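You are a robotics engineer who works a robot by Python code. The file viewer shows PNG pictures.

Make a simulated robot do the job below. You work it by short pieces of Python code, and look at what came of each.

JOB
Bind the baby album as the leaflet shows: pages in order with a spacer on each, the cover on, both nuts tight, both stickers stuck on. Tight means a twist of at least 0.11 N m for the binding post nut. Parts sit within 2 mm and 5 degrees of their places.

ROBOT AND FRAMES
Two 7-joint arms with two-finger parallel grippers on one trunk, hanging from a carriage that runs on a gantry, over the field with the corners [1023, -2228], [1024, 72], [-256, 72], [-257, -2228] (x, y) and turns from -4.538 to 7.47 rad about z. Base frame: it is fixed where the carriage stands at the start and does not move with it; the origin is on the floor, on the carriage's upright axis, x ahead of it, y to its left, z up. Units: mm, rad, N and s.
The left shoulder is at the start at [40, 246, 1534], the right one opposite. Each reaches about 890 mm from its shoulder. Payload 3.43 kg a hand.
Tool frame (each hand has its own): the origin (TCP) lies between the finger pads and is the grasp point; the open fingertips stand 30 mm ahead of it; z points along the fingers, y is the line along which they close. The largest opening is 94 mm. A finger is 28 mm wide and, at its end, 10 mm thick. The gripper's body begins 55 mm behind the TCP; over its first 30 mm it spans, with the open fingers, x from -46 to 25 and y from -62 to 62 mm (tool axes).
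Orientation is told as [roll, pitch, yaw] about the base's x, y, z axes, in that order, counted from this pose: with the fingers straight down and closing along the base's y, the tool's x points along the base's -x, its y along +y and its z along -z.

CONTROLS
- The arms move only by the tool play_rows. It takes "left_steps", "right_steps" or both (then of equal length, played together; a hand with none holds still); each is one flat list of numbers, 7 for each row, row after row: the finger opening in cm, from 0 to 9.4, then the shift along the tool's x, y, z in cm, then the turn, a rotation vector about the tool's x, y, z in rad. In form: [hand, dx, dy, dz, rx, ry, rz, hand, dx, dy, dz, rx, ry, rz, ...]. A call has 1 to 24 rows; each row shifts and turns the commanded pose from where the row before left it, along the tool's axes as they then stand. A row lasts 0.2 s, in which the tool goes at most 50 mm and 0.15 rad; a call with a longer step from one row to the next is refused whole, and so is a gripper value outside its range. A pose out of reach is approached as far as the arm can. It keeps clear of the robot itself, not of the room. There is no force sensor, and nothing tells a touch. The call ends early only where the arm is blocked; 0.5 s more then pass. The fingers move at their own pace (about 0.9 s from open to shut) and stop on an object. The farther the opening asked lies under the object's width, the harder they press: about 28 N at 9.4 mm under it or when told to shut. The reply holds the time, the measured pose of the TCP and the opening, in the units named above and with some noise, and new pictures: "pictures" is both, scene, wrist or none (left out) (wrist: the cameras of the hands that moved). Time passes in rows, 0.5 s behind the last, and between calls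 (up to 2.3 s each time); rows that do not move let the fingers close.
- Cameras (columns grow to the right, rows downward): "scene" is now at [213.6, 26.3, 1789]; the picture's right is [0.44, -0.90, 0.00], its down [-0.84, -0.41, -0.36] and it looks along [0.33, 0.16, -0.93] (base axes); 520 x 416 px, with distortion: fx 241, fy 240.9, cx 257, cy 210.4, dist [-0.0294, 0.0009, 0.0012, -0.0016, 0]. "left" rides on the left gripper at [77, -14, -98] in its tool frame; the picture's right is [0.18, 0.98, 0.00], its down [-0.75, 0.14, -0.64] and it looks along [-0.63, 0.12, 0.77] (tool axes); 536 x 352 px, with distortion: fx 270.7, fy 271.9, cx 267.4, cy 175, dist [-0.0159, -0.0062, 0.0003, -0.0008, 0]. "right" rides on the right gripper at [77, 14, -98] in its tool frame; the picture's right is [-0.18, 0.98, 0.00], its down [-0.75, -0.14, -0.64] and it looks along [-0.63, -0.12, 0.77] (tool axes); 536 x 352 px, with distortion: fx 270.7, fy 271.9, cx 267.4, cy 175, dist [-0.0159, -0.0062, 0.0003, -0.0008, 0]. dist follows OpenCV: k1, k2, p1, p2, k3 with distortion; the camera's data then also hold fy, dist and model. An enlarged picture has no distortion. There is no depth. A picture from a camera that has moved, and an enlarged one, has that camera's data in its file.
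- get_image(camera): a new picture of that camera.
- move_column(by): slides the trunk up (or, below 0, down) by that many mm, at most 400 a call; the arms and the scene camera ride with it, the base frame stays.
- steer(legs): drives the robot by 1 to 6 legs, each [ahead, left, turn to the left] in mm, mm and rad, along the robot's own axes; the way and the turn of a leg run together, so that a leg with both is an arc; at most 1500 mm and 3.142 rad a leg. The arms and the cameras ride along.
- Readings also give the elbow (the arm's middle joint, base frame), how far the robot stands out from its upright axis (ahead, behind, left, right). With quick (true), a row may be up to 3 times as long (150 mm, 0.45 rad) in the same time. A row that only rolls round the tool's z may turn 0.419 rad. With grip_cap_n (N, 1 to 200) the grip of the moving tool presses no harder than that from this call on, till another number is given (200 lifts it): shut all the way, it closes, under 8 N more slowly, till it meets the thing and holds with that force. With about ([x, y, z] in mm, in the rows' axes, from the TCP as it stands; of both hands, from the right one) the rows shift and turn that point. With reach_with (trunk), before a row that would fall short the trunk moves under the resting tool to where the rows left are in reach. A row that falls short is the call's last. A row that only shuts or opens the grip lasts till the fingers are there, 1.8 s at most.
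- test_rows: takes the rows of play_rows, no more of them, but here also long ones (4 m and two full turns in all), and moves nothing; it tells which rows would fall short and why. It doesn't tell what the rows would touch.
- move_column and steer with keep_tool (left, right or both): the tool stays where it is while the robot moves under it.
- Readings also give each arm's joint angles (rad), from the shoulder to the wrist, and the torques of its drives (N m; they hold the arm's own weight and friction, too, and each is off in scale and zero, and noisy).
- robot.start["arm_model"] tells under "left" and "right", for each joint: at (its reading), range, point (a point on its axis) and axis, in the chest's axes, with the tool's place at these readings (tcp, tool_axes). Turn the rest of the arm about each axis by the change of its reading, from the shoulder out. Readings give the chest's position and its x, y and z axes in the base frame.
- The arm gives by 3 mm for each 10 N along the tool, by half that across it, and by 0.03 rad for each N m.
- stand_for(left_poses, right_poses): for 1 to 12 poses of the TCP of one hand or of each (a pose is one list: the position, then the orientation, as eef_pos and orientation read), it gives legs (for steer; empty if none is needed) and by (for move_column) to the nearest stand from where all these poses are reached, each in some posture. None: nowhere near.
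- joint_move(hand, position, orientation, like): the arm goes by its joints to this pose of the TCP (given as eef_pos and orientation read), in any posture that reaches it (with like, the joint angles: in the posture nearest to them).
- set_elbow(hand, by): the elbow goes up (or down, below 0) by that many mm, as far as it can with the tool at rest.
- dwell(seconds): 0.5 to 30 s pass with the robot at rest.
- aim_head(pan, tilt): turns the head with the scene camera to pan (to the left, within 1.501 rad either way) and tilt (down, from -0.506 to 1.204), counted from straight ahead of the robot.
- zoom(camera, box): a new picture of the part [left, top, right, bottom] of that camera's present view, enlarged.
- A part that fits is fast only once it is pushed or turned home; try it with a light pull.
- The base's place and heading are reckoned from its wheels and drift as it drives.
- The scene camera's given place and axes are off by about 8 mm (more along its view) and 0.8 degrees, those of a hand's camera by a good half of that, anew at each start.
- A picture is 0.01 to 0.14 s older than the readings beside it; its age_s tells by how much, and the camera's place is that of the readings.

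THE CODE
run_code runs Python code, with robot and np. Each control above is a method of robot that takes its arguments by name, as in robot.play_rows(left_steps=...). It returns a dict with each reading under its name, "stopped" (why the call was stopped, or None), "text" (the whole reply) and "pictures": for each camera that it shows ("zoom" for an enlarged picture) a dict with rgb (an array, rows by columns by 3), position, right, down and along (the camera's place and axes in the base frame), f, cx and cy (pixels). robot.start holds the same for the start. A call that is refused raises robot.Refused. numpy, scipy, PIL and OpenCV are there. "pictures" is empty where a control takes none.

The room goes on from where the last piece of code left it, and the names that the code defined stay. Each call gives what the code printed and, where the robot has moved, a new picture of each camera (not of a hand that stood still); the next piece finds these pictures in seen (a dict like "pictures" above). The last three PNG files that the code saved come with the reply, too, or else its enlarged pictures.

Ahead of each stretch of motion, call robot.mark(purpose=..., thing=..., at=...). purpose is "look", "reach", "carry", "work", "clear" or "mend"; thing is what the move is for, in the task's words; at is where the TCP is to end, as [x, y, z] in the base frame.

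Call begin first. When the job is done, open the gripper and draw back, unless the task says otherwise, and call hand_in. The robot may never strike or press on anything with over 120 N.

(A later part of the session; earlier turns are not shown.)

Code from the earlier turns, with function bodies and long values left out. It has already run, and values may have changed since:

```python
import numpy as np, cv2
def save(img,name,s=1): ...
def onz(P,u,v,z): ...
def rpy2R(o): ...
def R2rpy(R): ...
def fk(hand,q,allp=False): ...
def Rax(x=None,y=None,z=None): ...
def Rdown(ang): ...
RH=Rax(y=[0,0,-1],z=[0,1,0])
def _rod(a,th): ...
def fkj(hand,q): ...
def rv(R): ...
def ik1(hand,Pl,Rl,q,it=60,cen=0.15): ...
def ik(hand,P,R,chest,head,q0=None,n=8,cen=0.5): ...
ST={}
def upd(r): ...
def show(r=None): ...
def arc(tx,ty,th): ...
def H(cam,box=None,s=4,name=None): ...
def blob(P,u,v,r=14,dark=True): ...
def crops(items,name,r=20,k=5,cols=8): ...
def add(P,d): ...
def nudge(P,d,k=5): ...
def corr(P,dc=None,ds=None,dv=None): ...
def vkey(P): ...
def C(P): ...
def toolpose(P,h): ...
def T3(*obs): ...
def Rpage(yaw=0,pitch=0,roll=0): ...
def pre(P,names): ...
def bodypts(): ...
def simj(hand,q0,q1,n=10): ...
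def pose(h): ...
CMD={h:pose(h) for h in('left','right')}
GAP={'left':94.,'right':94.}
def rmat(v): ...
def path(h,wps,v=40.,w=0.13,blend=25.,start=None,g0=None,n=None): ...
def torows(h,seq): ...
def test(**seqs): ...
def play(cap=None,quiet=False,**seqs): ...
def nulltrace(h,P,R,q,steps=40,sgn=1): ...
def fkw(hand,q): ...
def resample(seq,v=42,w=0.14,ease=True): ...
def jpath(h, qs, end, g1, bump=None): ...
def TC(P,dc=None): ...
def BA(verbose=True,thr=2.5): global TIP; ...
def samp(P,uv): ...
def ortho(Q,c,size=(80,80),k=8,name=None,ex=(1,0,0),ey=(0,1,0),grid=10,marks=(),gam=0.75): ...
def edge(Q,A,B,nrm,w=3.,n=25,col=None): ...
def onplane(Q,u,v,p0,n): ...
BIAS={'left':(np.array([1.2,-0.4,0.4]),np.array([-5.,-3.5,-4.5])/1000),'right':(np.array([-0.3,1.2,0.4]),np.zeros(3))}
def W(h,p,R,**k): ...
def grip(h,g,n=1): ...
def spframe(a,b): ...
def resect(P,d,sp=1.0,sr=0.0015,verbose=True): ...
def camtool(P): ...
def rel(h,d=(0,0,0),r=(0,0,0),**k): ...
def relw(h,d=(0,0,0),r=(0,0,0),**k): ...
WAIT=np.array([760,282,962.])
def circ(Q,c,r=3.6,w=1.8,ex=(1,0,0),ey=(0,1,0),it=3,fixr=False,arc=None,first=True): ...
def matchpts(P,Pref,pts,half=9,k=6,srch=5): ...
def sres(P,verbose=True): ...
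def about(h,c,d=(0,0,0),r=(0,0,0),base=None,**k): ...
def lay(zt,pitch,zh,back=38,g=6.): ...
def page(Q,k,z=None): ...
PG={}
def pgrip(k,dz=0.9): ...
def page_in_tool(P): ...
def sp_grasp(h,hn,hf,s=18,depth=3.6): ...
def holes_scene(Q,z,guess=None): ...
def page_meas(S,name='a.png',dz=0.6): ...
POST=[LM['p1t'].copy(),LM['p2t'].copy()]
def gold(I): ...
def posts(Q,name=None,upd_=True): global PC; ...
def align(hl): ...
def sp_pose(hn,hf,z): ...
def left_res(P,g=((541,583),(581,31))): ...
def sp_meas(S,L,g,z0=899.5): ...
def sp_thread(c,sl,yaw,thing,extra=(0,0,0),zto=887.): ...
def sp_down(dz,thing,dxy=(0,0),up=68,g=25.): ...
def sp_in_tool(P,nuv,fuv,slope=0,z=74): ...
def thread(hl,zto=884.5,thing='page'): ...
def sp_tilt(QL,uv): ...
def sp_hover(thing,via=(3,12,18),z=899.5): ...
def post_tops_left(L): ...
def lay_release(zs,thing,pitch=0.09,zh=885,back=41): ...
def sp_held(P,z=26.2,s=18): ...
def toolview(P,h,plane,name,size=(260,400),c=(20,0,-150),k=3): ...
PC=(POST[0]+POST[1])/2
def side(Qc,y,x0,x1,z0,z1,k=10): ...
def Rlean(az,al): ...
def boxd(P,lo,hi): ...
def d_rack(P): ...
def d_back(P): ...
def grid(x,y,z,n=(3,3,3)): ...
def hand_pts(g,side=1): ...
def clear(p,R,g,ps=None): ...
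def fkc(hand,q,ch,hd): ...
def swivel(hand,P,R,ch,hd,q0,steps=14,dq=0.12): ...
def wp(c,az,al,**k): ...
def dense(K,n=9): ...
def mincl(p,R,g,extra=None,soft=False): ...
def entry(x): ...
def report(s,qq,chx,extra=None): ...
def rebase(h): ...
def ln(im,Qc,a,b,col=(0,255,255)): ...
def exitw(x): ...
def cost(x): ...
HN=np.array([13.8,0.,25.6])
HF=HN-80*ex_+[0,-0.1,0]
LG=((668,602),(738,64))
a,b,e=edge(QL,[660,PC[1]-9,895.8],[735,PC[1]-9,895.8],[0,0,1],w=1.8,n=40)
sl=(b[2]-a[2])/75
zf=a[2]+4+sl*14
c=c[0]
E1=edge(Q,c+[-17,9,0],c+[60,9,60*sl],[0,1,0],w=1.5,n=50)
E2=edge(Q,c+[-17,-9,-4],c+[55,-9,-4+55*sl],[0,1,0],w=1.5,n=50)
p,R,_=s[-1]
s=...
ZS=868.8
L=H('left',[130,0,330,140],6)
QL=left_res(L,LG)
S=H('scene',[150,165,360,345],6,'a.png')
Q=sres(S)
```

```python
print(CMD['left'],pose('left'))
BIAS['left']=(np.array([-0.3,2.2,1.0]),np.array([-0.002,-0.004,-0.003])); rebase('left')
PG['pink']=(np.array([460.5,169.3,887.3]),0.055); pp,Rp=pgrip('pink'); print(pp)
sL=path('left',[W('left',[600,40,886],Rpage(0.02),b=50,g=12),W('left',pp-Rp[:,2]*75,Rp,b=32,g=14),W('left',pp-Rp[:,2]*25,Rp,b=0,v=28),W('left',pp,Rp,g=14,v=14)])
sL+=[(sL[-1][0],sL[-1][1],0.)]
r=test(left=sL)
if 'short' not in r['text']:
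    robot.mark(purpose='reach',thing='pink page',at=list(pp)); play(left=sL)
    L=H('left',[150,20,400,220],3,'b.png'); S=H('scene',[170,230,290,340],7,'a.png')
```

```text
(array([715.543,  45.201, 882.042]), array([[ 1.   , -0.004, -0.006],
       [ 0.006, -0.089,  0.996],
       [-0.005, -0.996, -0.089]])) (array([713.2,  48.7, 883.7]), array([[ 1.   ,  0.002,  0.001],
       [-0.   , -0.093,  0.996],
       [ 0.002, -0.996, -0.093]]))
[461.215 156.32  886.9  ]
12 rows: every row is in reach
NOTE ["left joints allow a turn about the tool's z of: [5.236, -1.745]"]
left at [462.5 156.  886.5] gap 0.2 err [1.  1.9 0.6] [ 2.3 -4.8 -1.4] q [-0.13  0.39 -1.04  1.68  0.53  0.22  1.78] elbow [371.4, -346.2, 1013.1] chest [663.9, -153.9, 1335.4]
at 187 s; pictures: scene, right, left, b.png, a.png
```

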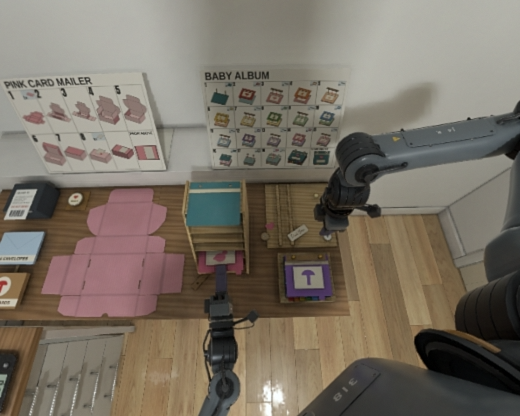

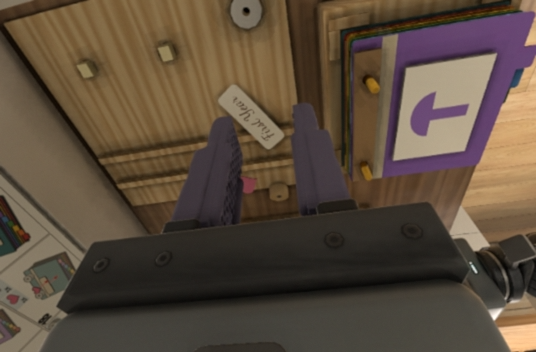

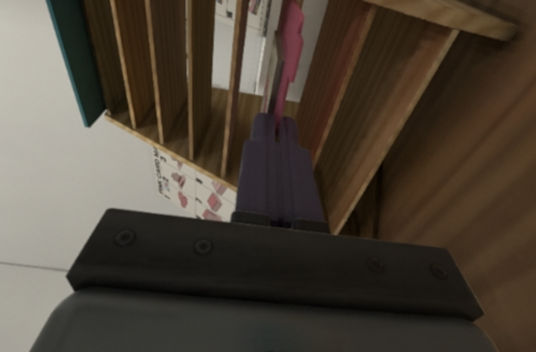

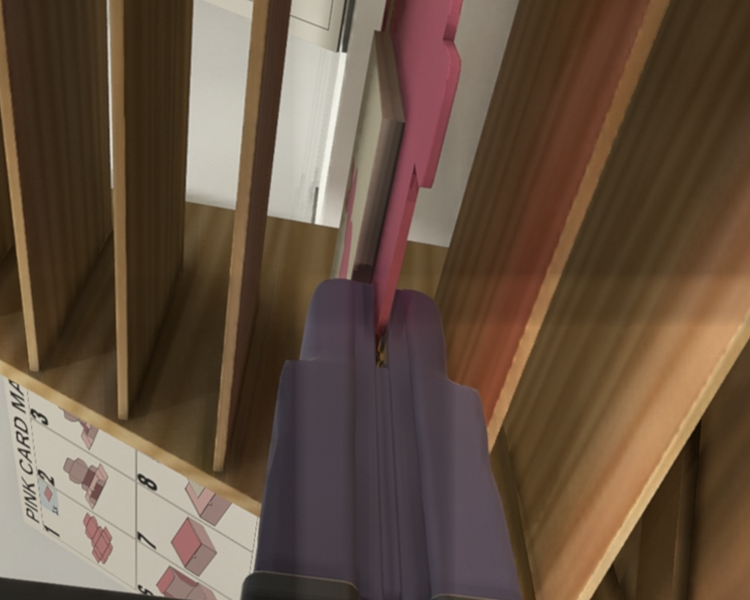

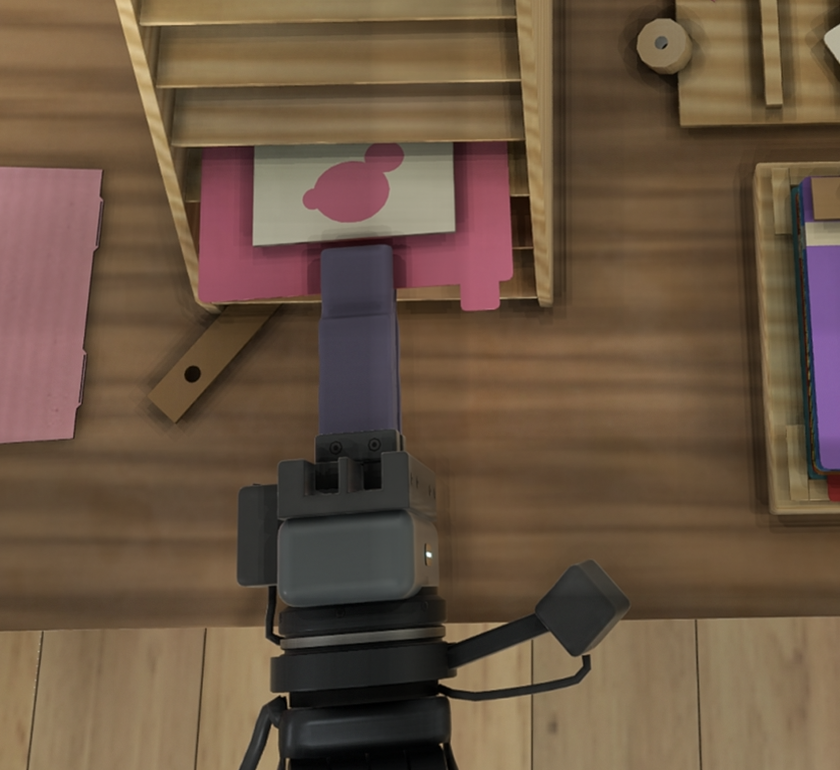

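```python
hov=np.array([PC[0],PC[1]-123.3,897.5]); BIAS['left']=(np.array([-0.4,1.8,0.6]),np.array([-0.001,-0.004,-0.002]))
s=path('left',[relw('left',[0.4,-8,2.5],v=12,b=3),W('left',[467,34,890],Rp,b=20,v=34),W('left',[655,36,899],RH,b=40),W('left',hov,RH,v=24)])
for p,R,g in s: print(p.round(1),(p+R@[65,0,133]).round(1))
r=test(left=s)
if 'short' not in r['text']:
    robot.mark(purpose='carry',thing='pink page',at=list(hov)); play(left=s)
    S=H('scene',[240,180,355,320],8,'b.png'); hl=page_meas(S); print(align(hl))
```

```text
[461.8 148.1 887.7] [519.  284.7 887.8]
[463.2 119.  888.6] [520.4 255.6 888.6]
[464.8  85.2 888.9] [522.1 221.7 888.9]
[466.5  51.2 889.2] [523.8 187.7 889.2]
[485.1  32.5 890.2] [543.1 168.6 890.1]
[524.7  32.8 892.1] [584.3 168.3 892. ]
[564.5  33.2 894. ] [625.7 168.  893.9]
[604.4  33.7 896. ] [667.1 167.7 895.8]
[636.7  35.9 897.3] [700.6 169.4 897.2]
[663.4  45.1 897.9] [728.  178.3 897.7]
[686.5  61.2 897.6] [751.3 194.3 897.5]
[704.6  76.8 897.1] [769.4 210.  897. ]
[713.7  84.7 896.9] [778.4 217.8 896.8]
13 rows: every row is in reach
NOTE ["left joints allow a turn about the tool's z of: [4.887, -1.92]"]
left at [712.5  86.9 897.9] gap 0.2 err [-1.2  2.2  1. ] [1.2 0.  0.6] q [-0.4   0.08 -1.31  1.52  0.68  0.41  1.43] elbow [519.6, -364.5, 1019.6] chest [664.8, -153.8, 1336.1]
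9 refs resect [-0.04  0.6  -0.19] [ 0.3  0.  -0. ] res [0.3 0.4 1.  0.8 0.5 0.4 0.5 0.4 0.5]
[(array([671.83 , 210.209, 898.5  ]), 3.69, 0.04), (array([751.643, 210.084, 898.5  ]), 3.7, 0.04)] pitch 79.81 z by pitch 896.9
(array([711.736, 210.147, 898.5  ]), array([ 1.545, -0.379,  0.   ]), np.float64(0.0018431619244239055))
at 190 s; pictures: scene, left, b.png, a.png
```

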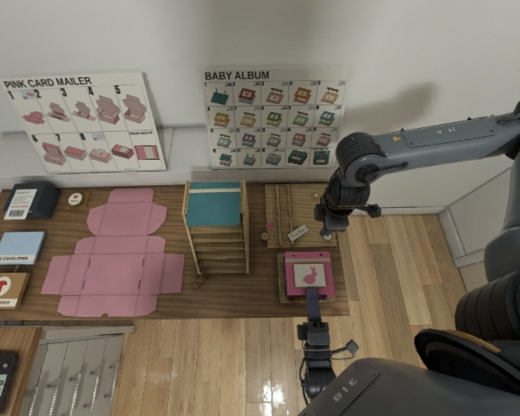

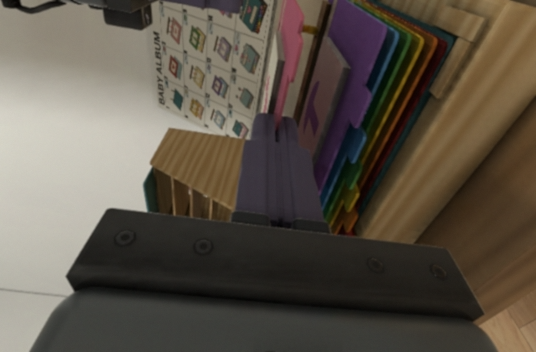

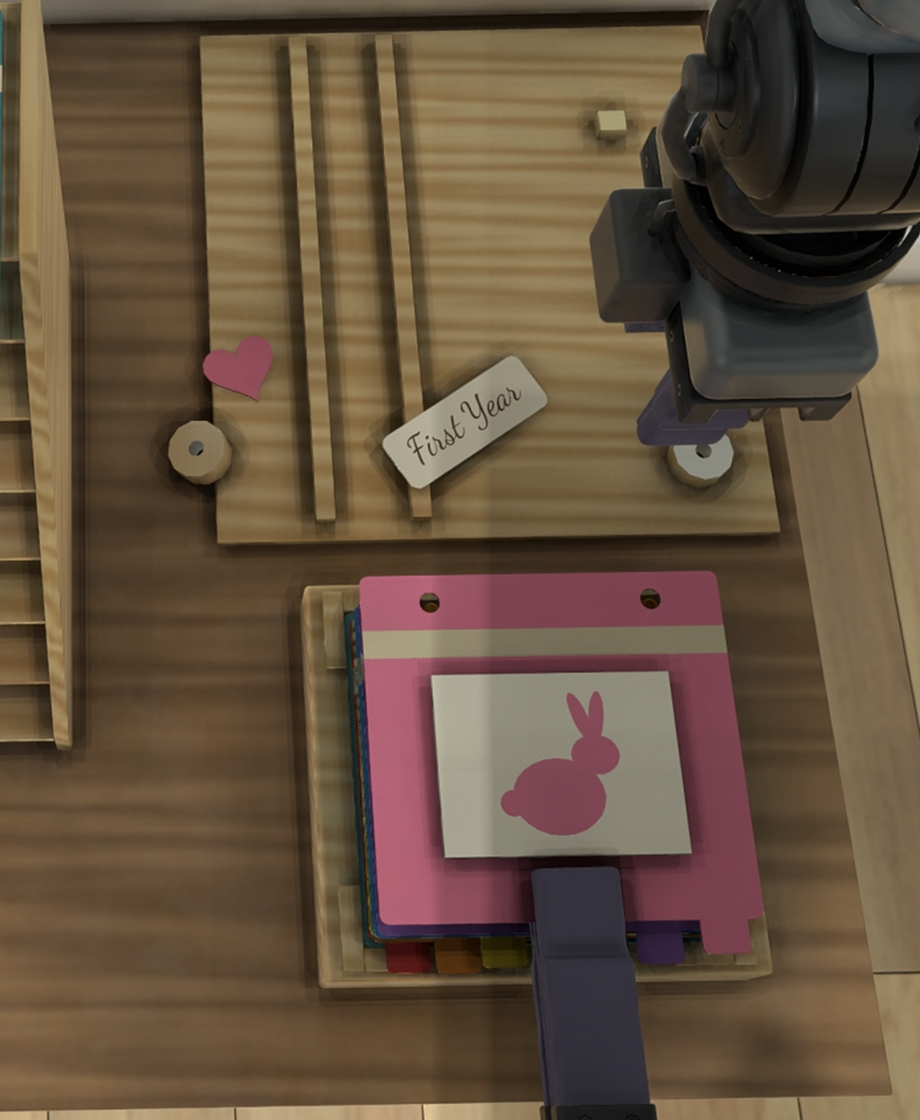

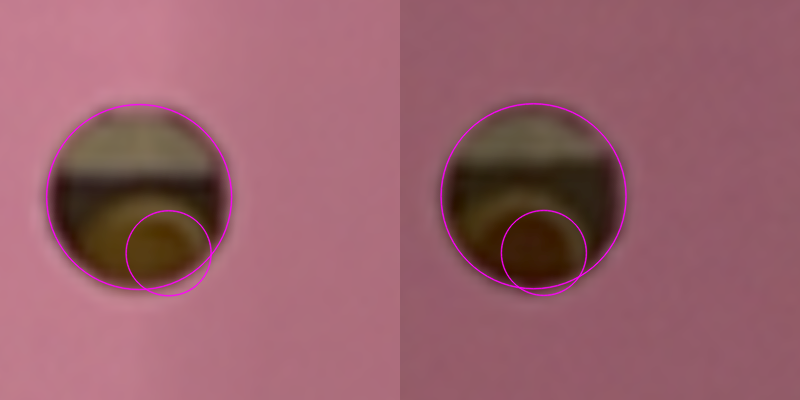

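```python
hl=[h+[-0.1,0.2,-0.7] for h in hl]
Rr=thread(hl,thing='pink page',zto=885)
```

```text
fix [ 1.645 -0.579  0.   ] 0.0018431619244239055
NOTE ["left joints allow a turn about the tool's z of: [4.887, -1.92]"]
left at [717.2  85.6 883.8] gap 0.2 err [ 1.6  1.5 -0.3] [ 1.2 -1.  -0.3] q [-0.4   0.06 -1.29  1.46  0.68  0.45  1.45] elbow [524.0, -361.3, 1020.7] chest [664.8, -153.8, 1336.1]
at 192 s; pictures: scene, left, b.png
```

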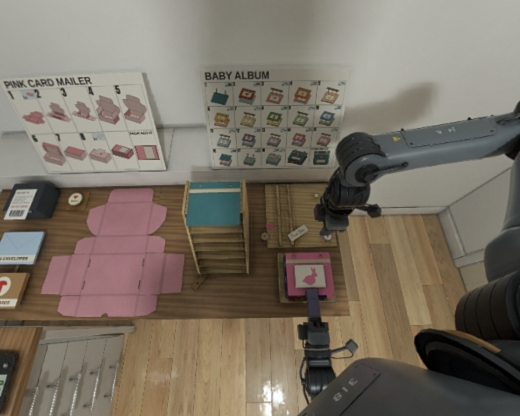

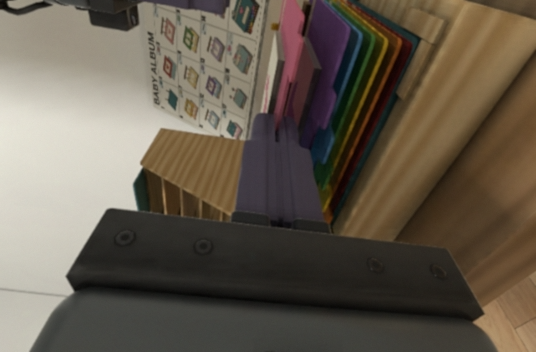

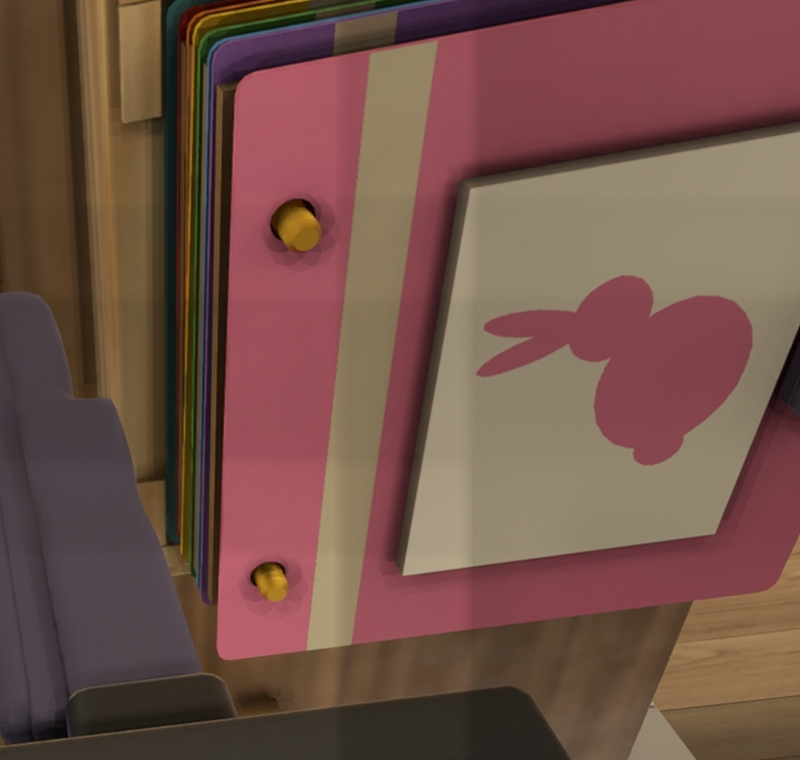

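```python
print(lay_release(ZS+0.7,'pink page',zh=884.5))
S=H('scene',[150,165,360,345],6,'a.png'); Q=sres(S); L=H('left',[130,0,430,200],4,'b.png')
posts(Q); g_=circ(Q,np.array([375.1,149.4,803.8]),r=3.7,w=1.5); print(g_)
u=np.array([np.cos(.875),np.sin(.875),0]); n=np.array([-u[1],u[0],0]); c=g_[0]
print(edge(Q,c-17*u+9*n,c+15*u+9*n,n,w=1.5),edge(Q,c-17*u-9*n-[0,0,3.8],c+40*u-9*n-[0,0,3.8],n,w=1.5))
```

```text
11 rows: every row is in reach
NOTE ["left joints allow a turn about the tool's z of: [4.887, -1.92]"]
NOTE ["left joints allow a turn about the tool's z of: [4.712, -2.094]"]
left at [715.4  46.1 889.9] gap 8.0 err [-0.3  2.4  0.9] [ 0.2 -3.3 -1.9] q [-0.47  0.15 -1.34  1.59  0.72  0.36  1.4 ] elbow [509.0, -390.9, 1028.7] chest [664.9, -153.8, 1336.6]
True
10 refs resect [0.03 0.31 0.16] [ 0.2 -0.1  0.4] res [0.5 0.3 0.5 0.9 0.4 0.5 0.2 0.2 0.6 0.3]
posts [674.13 210.17 889.8 ] [754.04 209.97 889.8 ] 79.91
(array([375.116, 149.524, 803.8  ]), 3.65, 0.04)
(array([357.221, 142.321, 803.8  ]), array([378.045, 166.621, 803.8  ]), 0.02) (array([370.238, 131.45 , 800.   ]), array([407.309, 174.753, 800.   ]), 0.03)
at 195 s; pictures: scene, left, a.png, b.png
```

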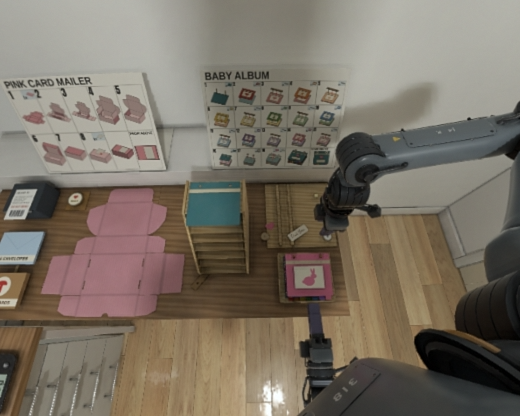

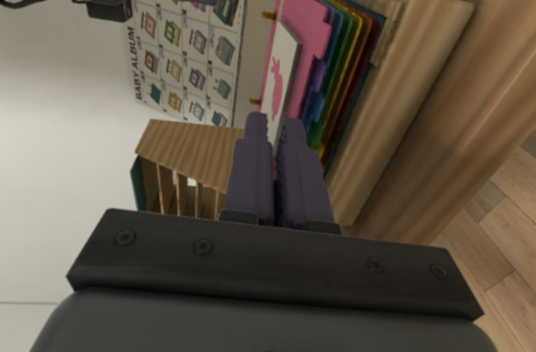

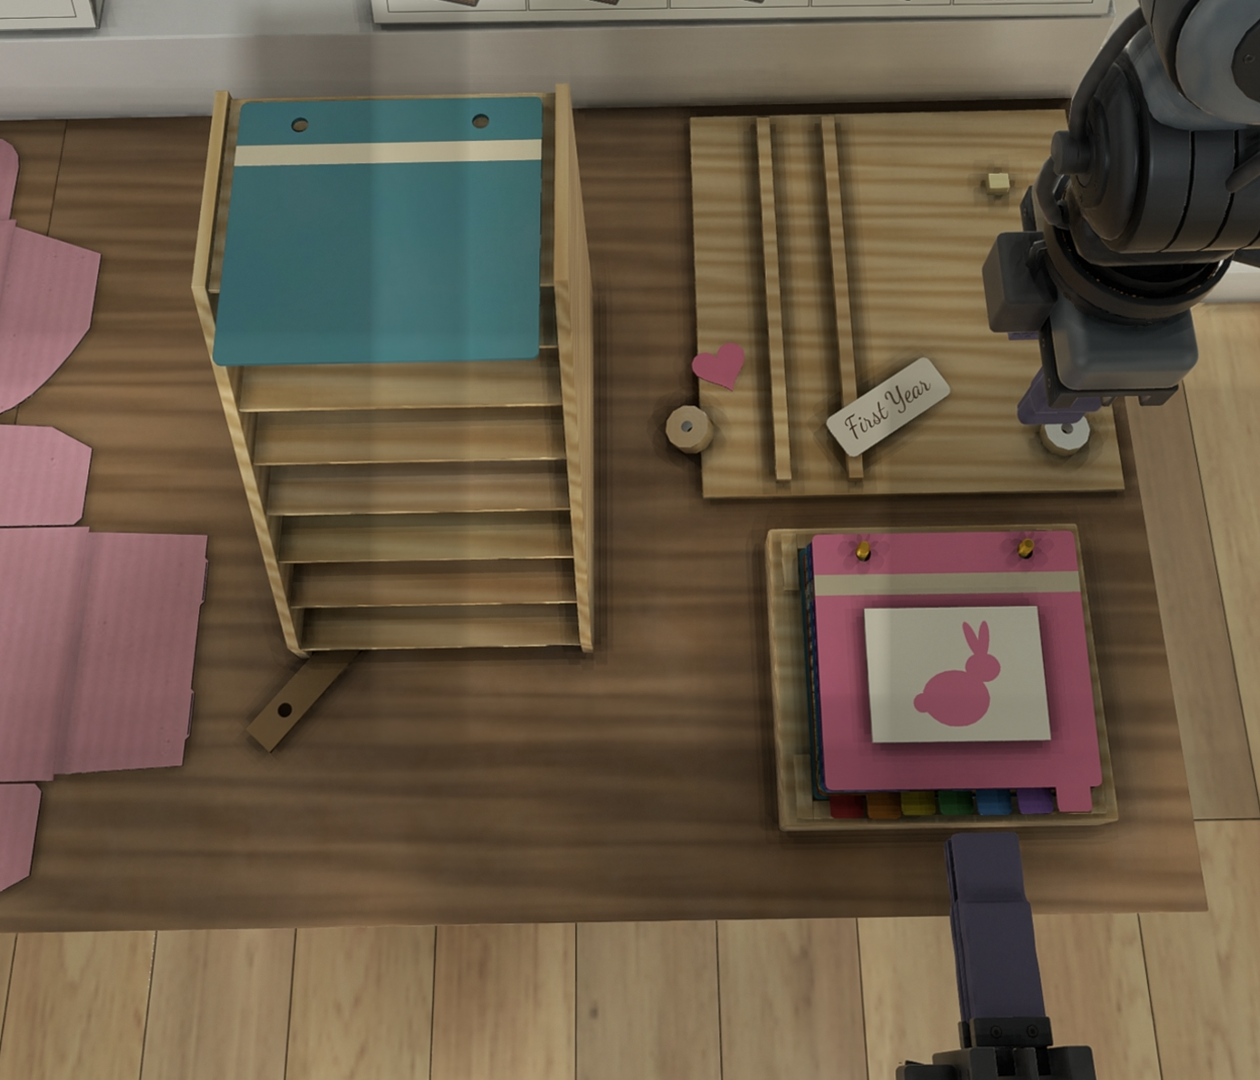

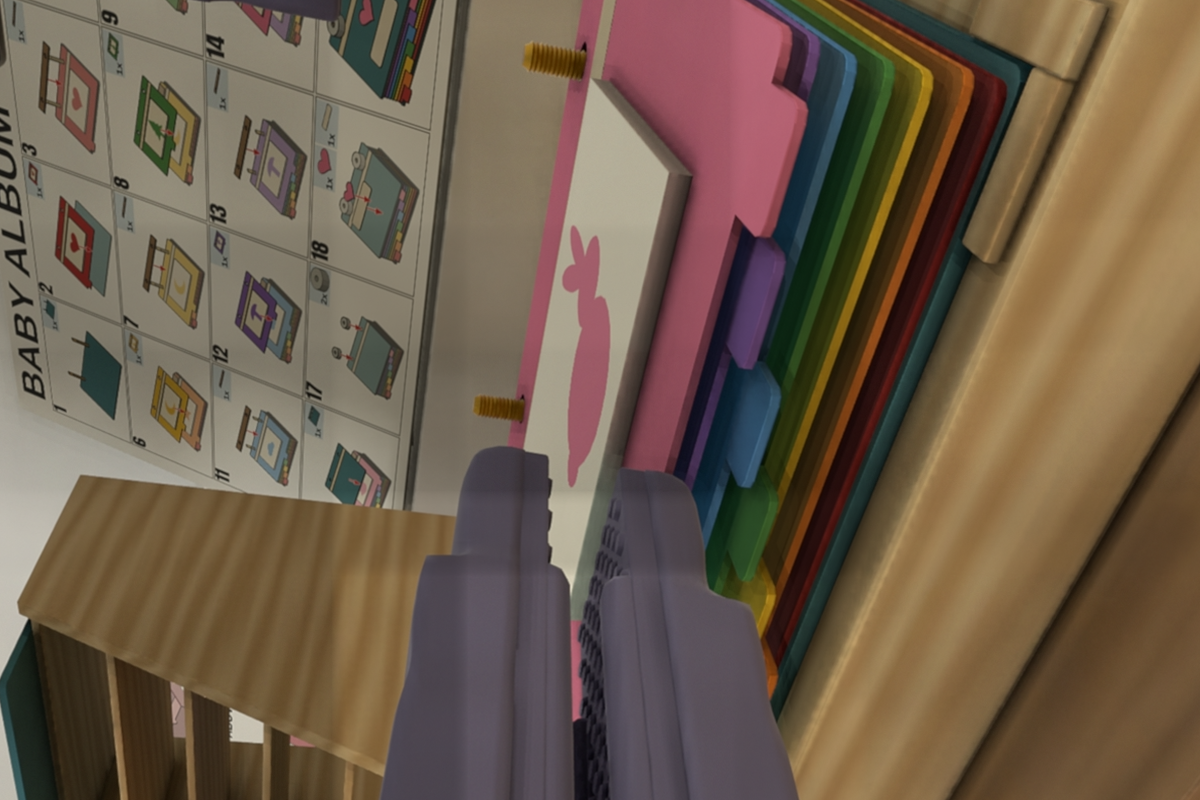

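```python
L=H('left',[200,0,340,140],7,'b.png'); k=7/4
QL=resect(L,{tuple(POST[0]):((472/4+130-200)*7,405/4*7),tuple(POST[1]):((524/4+130-200)*7,55/4*7)})
save(side(QL,PC[1],645,775,855,900),'c.png')
Rr=H('right',[330,60,410,200],8,'a.png')
```

```text
resect [-0.07  0.69 -0.96] [-0.4 -0.9 -0.1] res [1.4 0.8]
at 195 s; pictures: b.png, c.png, a.png
```

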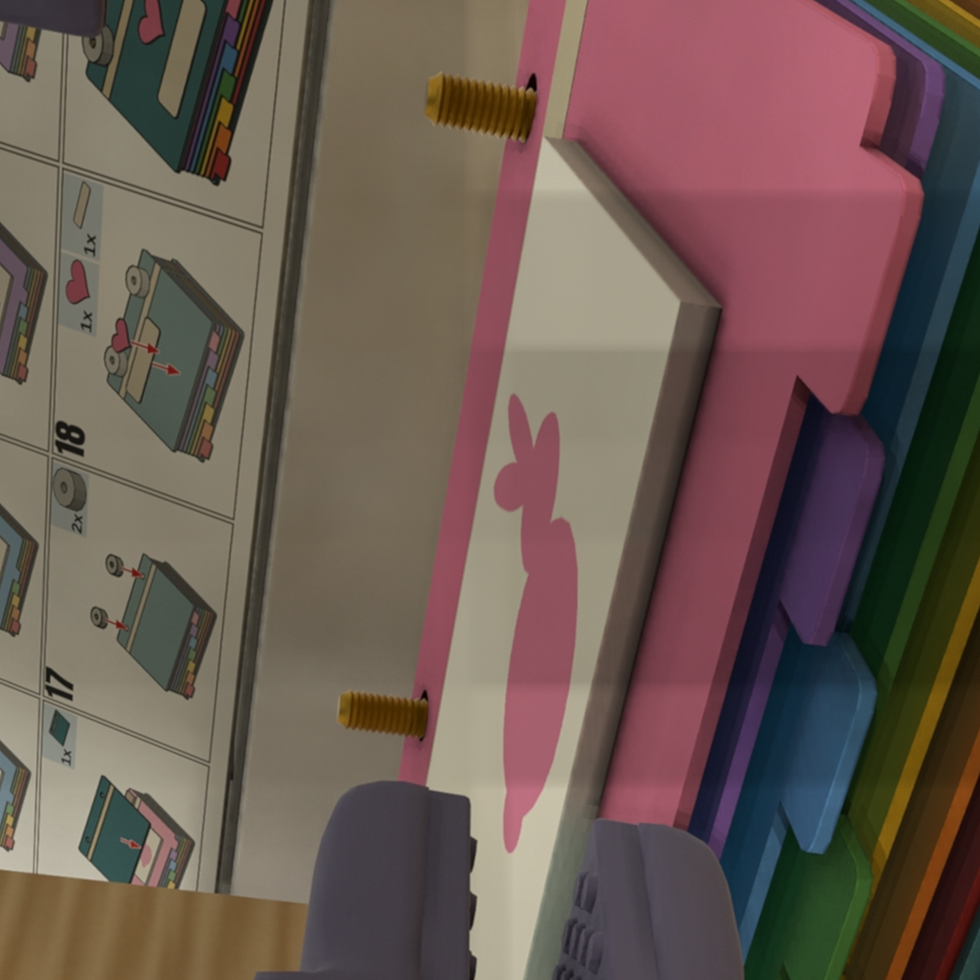

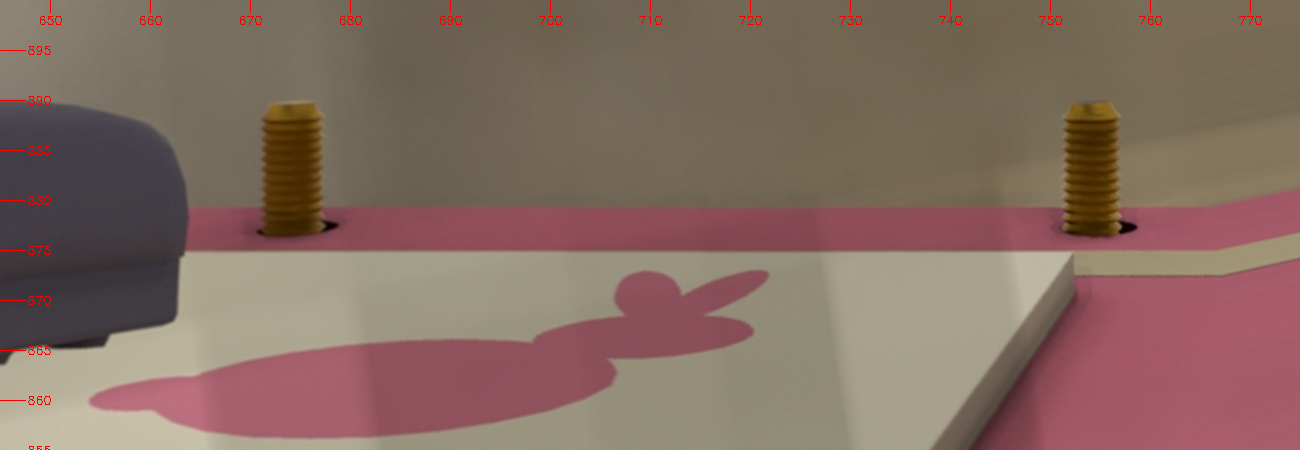

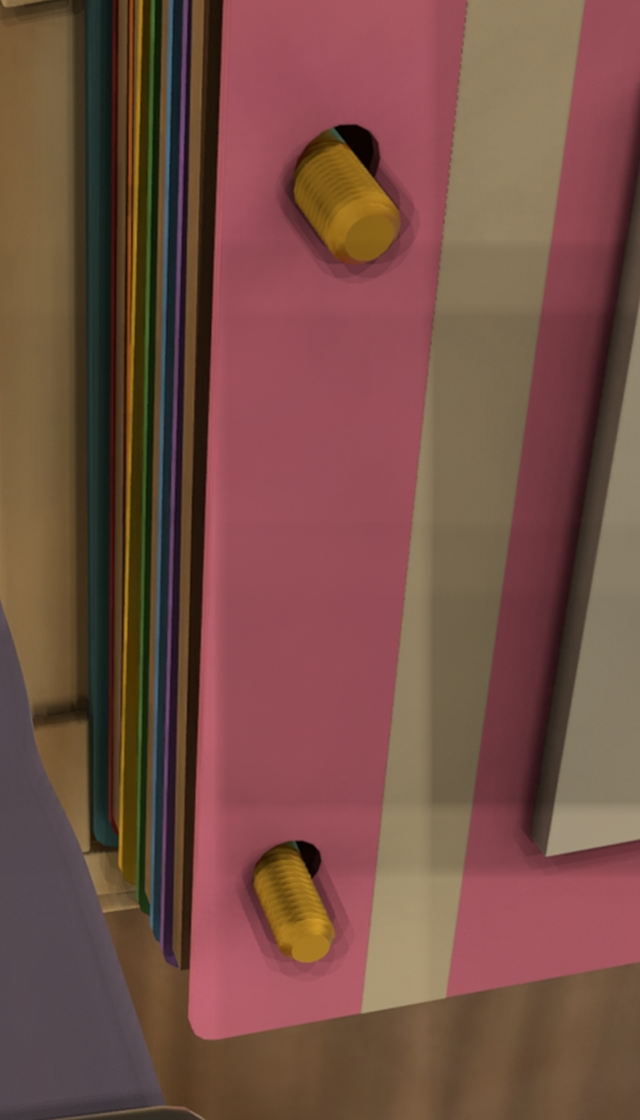

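```python
S=H('scene',[240,180,355,320],8,'a.png'); Q=sres(S); posts(Q)
zz=lambda y:877.2-(210-y)*(877.2-870.1)/89
er=edge(Q,[780,185,zz(185)],[780,215,zz(215)],[1,0,0],w=2.5); el=edge(Q,[650,185,zz(185)-.6],[650,215,zz(215)-.6],[1,0,0],w=2.0); eb=edge(Q,[660,220,878],[770,220,878],[0,1,0],w=2); print(er,el,eb)
er2=edge(Q,[780,105,zz(105)],[780,135,zz(135)],[1,0,0],w=2.5); print(er2)
Qr=resect(Rr,{tuple(POST[1]):(370,236),tuple(POST[0]):(314,948)})
save(np.hstack([ortho(Qr,[p[0],p[1],877.2],(18,18),24,grid=0,marks=[(p[0],p[1],877.2,3.0),(p[0],p[1],877.2,3.7)]) for p in POST]),'b.png')
```

```text
10 refs resect [ 0.01  0.51 -0.11] [ 0.2 -0.   0.1] res [0.3 0.3 0.9 0.9 0.5 0.4 0.4 0.4 0.4 0.5]
posts [674.19 210.3  889.8 ] [753.92 210.12 889.8 ] 79.74
(array([780.354, 185.   , 875.206]), array([780.394, 215.   , 877.599]), 0.04) (array([650.169, 185.   , 874.606]), array([650.205, 215.   , 876.999]), 0.03) (array([660.   , 219.428, 878.   ]), array([770.   , 219.188, 878.   ]), 0.04)
(array([780.192, 105.   , 868.824]), array([780.289, 135.   , 871.217]), 0.02)
resect [-0.01  2.18 -0.79] [ 0.5 -0.4 -0.9] res [0.5 0.9]
at 195 s; pictures: a.png, b.png
```

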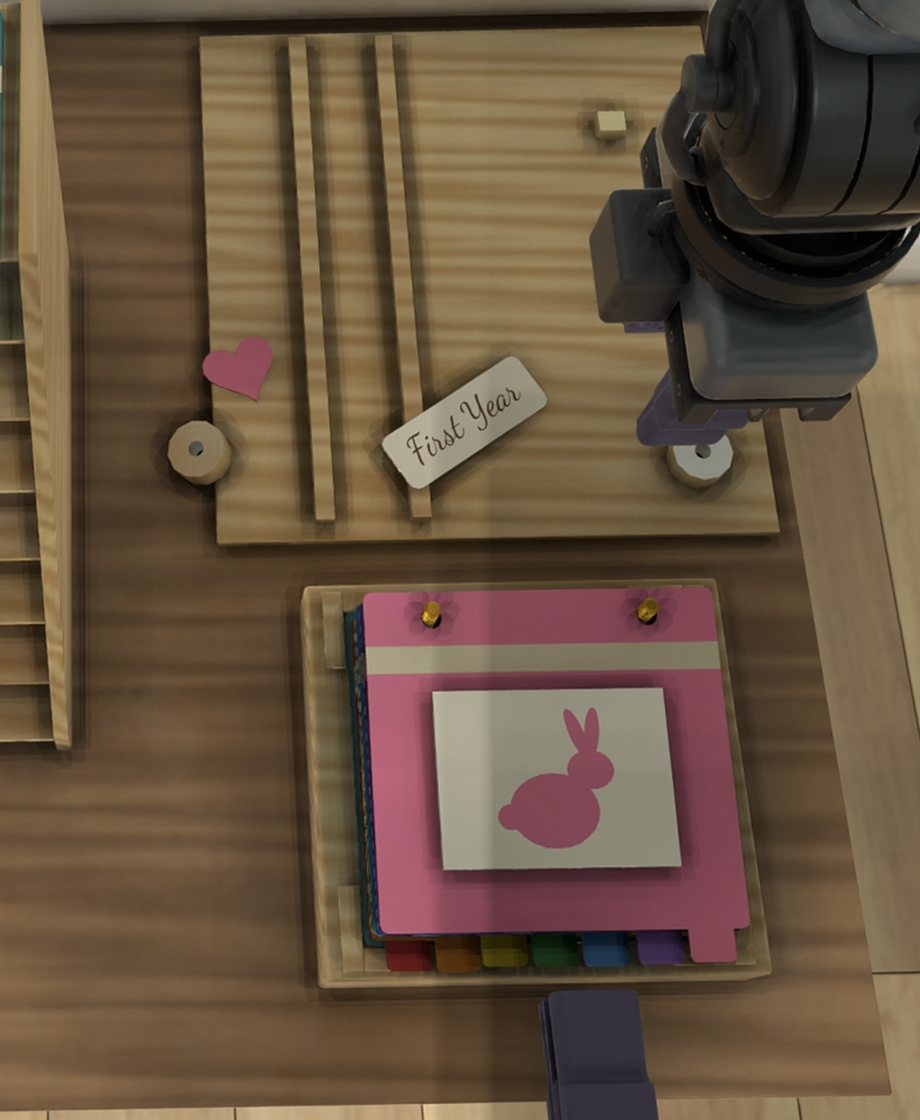

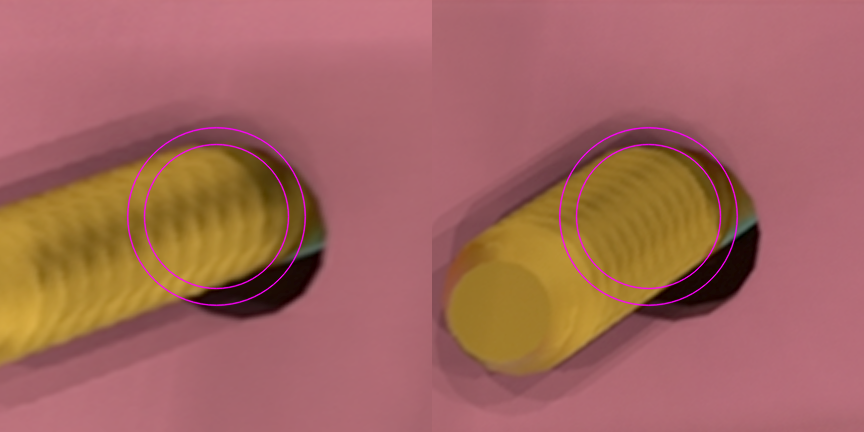

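```python
BIAS['right']=(np.array([0.3,1.4,1.0]),np.array([0.005,0.005,-0.002]))
tp=np.array([715,222.5,906.9])
s=path('right',[W('right',tp+[0,0,24],Rdown(0),b=18),W('right',tp,Rdown(0),v=10)],v=28)
p,R,g=s[-1]; s+=[(p,R,g)]+[(p+np.array([-2.1,1.4,0])*t,R,g) for t in(.3,.65,1)]
print([(a+b@[0,21,30]).round().tolist() for a,b,_ in s])
r=test(right=s)
if 'short' not in r['text']:
    robot.mark(purpose='mend',thing='pink page',at=list(s[-1][0])); play(right=s)
    L=H('left',[200,0,340,140],7,'b.png'); save(side(C(L),PC[1],645,775,855,900),'c.png')
```

```text
[[753.0, 251.0, 926.0], [739.0, 232.0, 917.0], [726.0, 214.0, 907.0], [718.0, 204.0, 900.0], [715.0, 200.0, 890.0], [715.0, 200.0, 880.0], [715.0, 200.0, 876.0], [715.0, 200.0, 876.0], [714.0, 200.0, 876.0], [714.0, 201.0, 876.0], [713.0, 201.0, 876.0]]
11 rows: every row is in reach
NOTE ["right joints allow a turn about the tool's z of: [1.222, -4.887]"]
right at [714.  225.  908.3] gap 32.7 err [1.4 2.5 2.4] [-1.   4.   2.6] q [ 1.27  1.05 -1.87  2.28 -1.22 -0.47  1.78] elbow [963.2, 335.0, 1267.7] chest [663.5, -152.7, 1335.0]
at 197 s; pictures: scene, right, b.png, c.png
```

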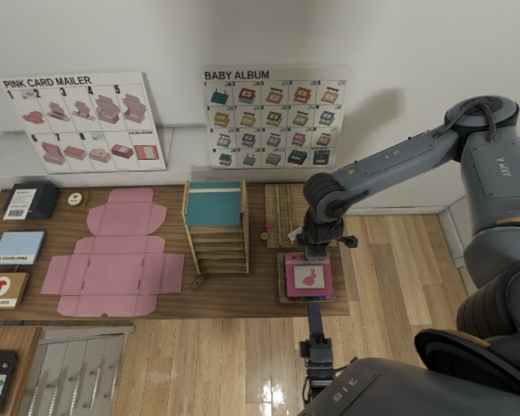

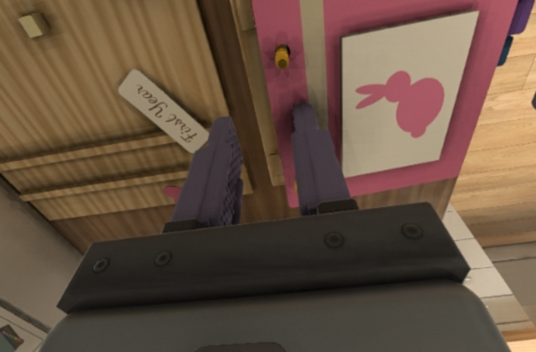

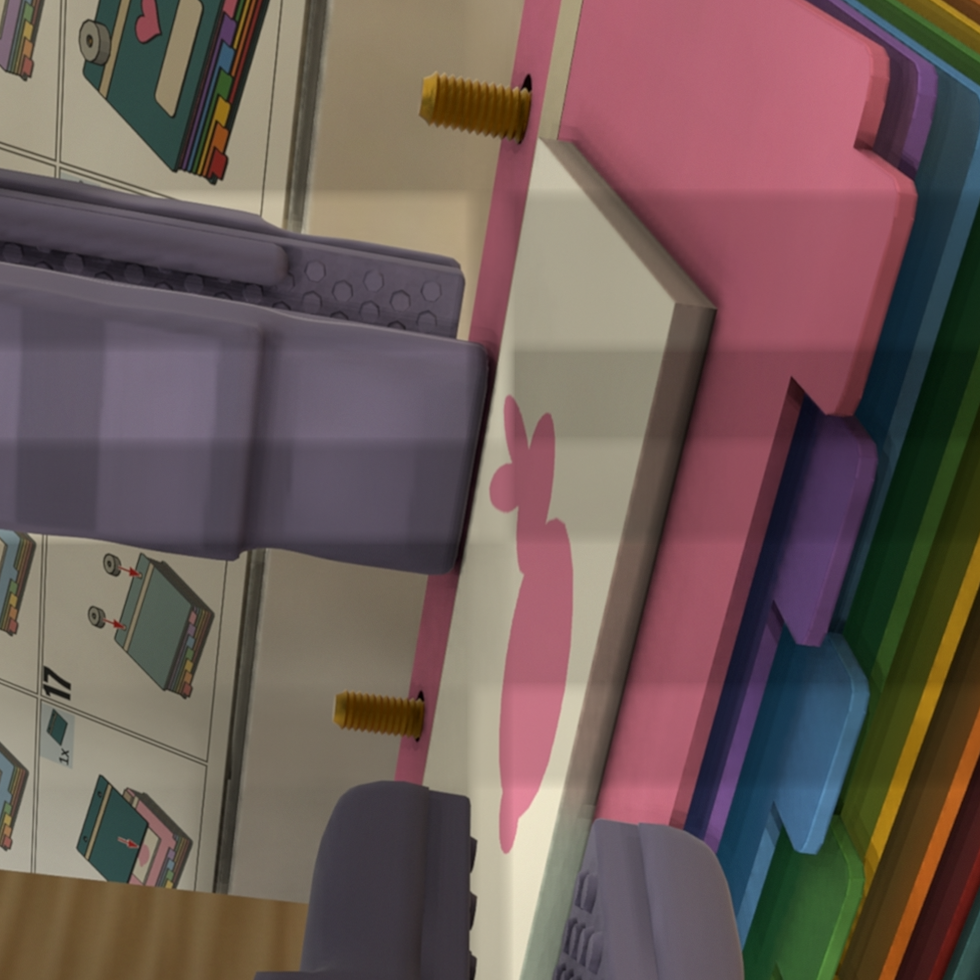

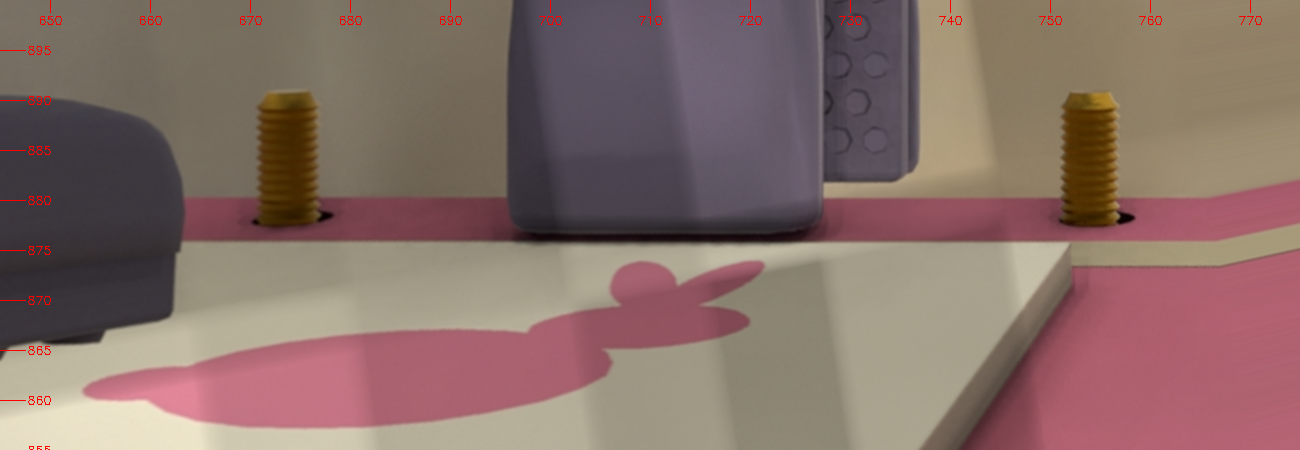

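```python
Rr=H('right',[255,25,335,135],10,'a.png')
S=H('scene',[240,180,355,320],8); Q=sres(S); posts(Q,upd_=False)
er=edge(Q,[780,165,zz(165)],[780,205,zz(205)],[1,0,0],w=2.5); el=edge(Q,[650,165,zz(165)-.6],[650,205,zz(205)-.6],[1,0,0],w=2.0); ef=edge(Q,[655,100,867.2],[755,100,867.2],[0,1,0],w=2); print(er,el,ef)
save(S['rgb'][520:1020,300:820],'b.png'); print(ST['right_joint torques'])
```

```text
8 refs resect [-0.07  0.55 -0.07] [ 0.3  0.  -0. ] res [0.7 0.4 1.2 0.8 0.7 0.4 0.3 0.5]
posts [674.1  210.43 889.8 ] [755.02 209.83 889.8 ] 80.92
(array([780.051, 165.   , 873.61 ]), array([780.176, 205.   , 876.801]), 0.02) (array([649.803, 165.   , 873.01 ]), array([650.034, 205.   , 876.201]), 0.04) (array([655.   ,  99.809, 867.2  ]), array([755.   ,  99.579, 867.2  ]), 0.02)
[10.1, 2.47, 4.75, 1.76, 0.18, -0.39, 0.14]
at 197 s; pictures: a.png, b.png
```

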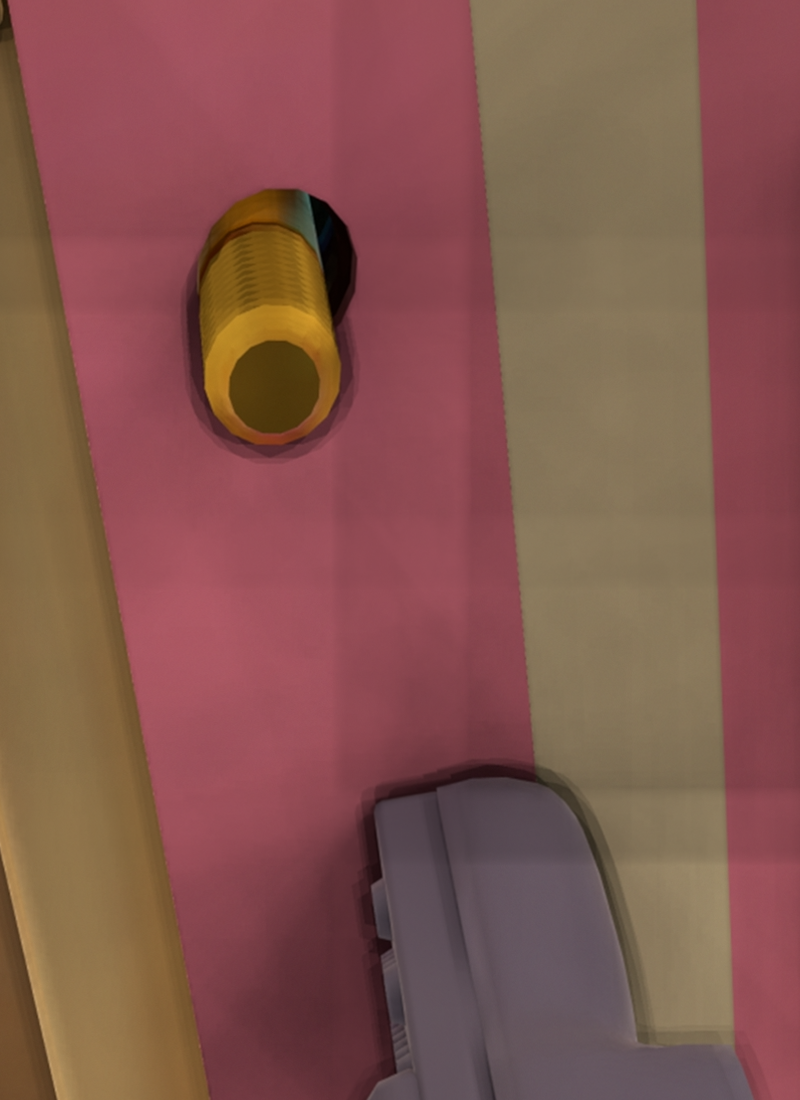

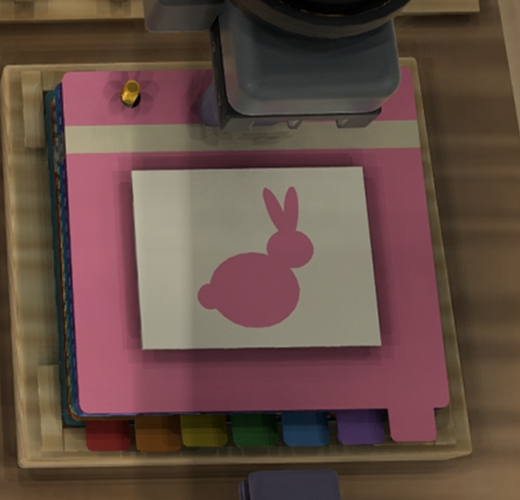

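```python
p,R=CMD['right']; g=GAP['right']; p=p+[0,0,-1.8]
s=[(p,R,g),(p,R,g)]+[(p+np.array([-1.9,1.4,0])*t,R,g) for t in(.3,.65,1)]
robot.mark(purpose='mend',thing='pink page',at=list(s[-1][0])); play(right=s)
L=H('left',[200,0,340,140],7); save(side(C(L),PC[1],645,775,855,900),'c.png'); Rr=H('right',[255,15,335,135],8,'a.png'); print(ST['right_joint torques'])
```

```text
NOTE ["right joints allow a turn about the tool's z of: [1.222, -4.887]"]
right at [710.5 227.1 905.9] gap 31.8 err [-0.2  3.2  1.8] [4.  7.  1.6] q [ 1.26  1.04 -1.87  2.27 -1.22 -0.48  1.78] elbow [956.6, 334.2, 1269.2] chest [663.2, -152.5, 1335.0]
[9.8, 2.03, 3.88, 5.17, -0.06, 0.06, 0.17]
at 199 s; pictures: scene, right, c.png, a.png
```

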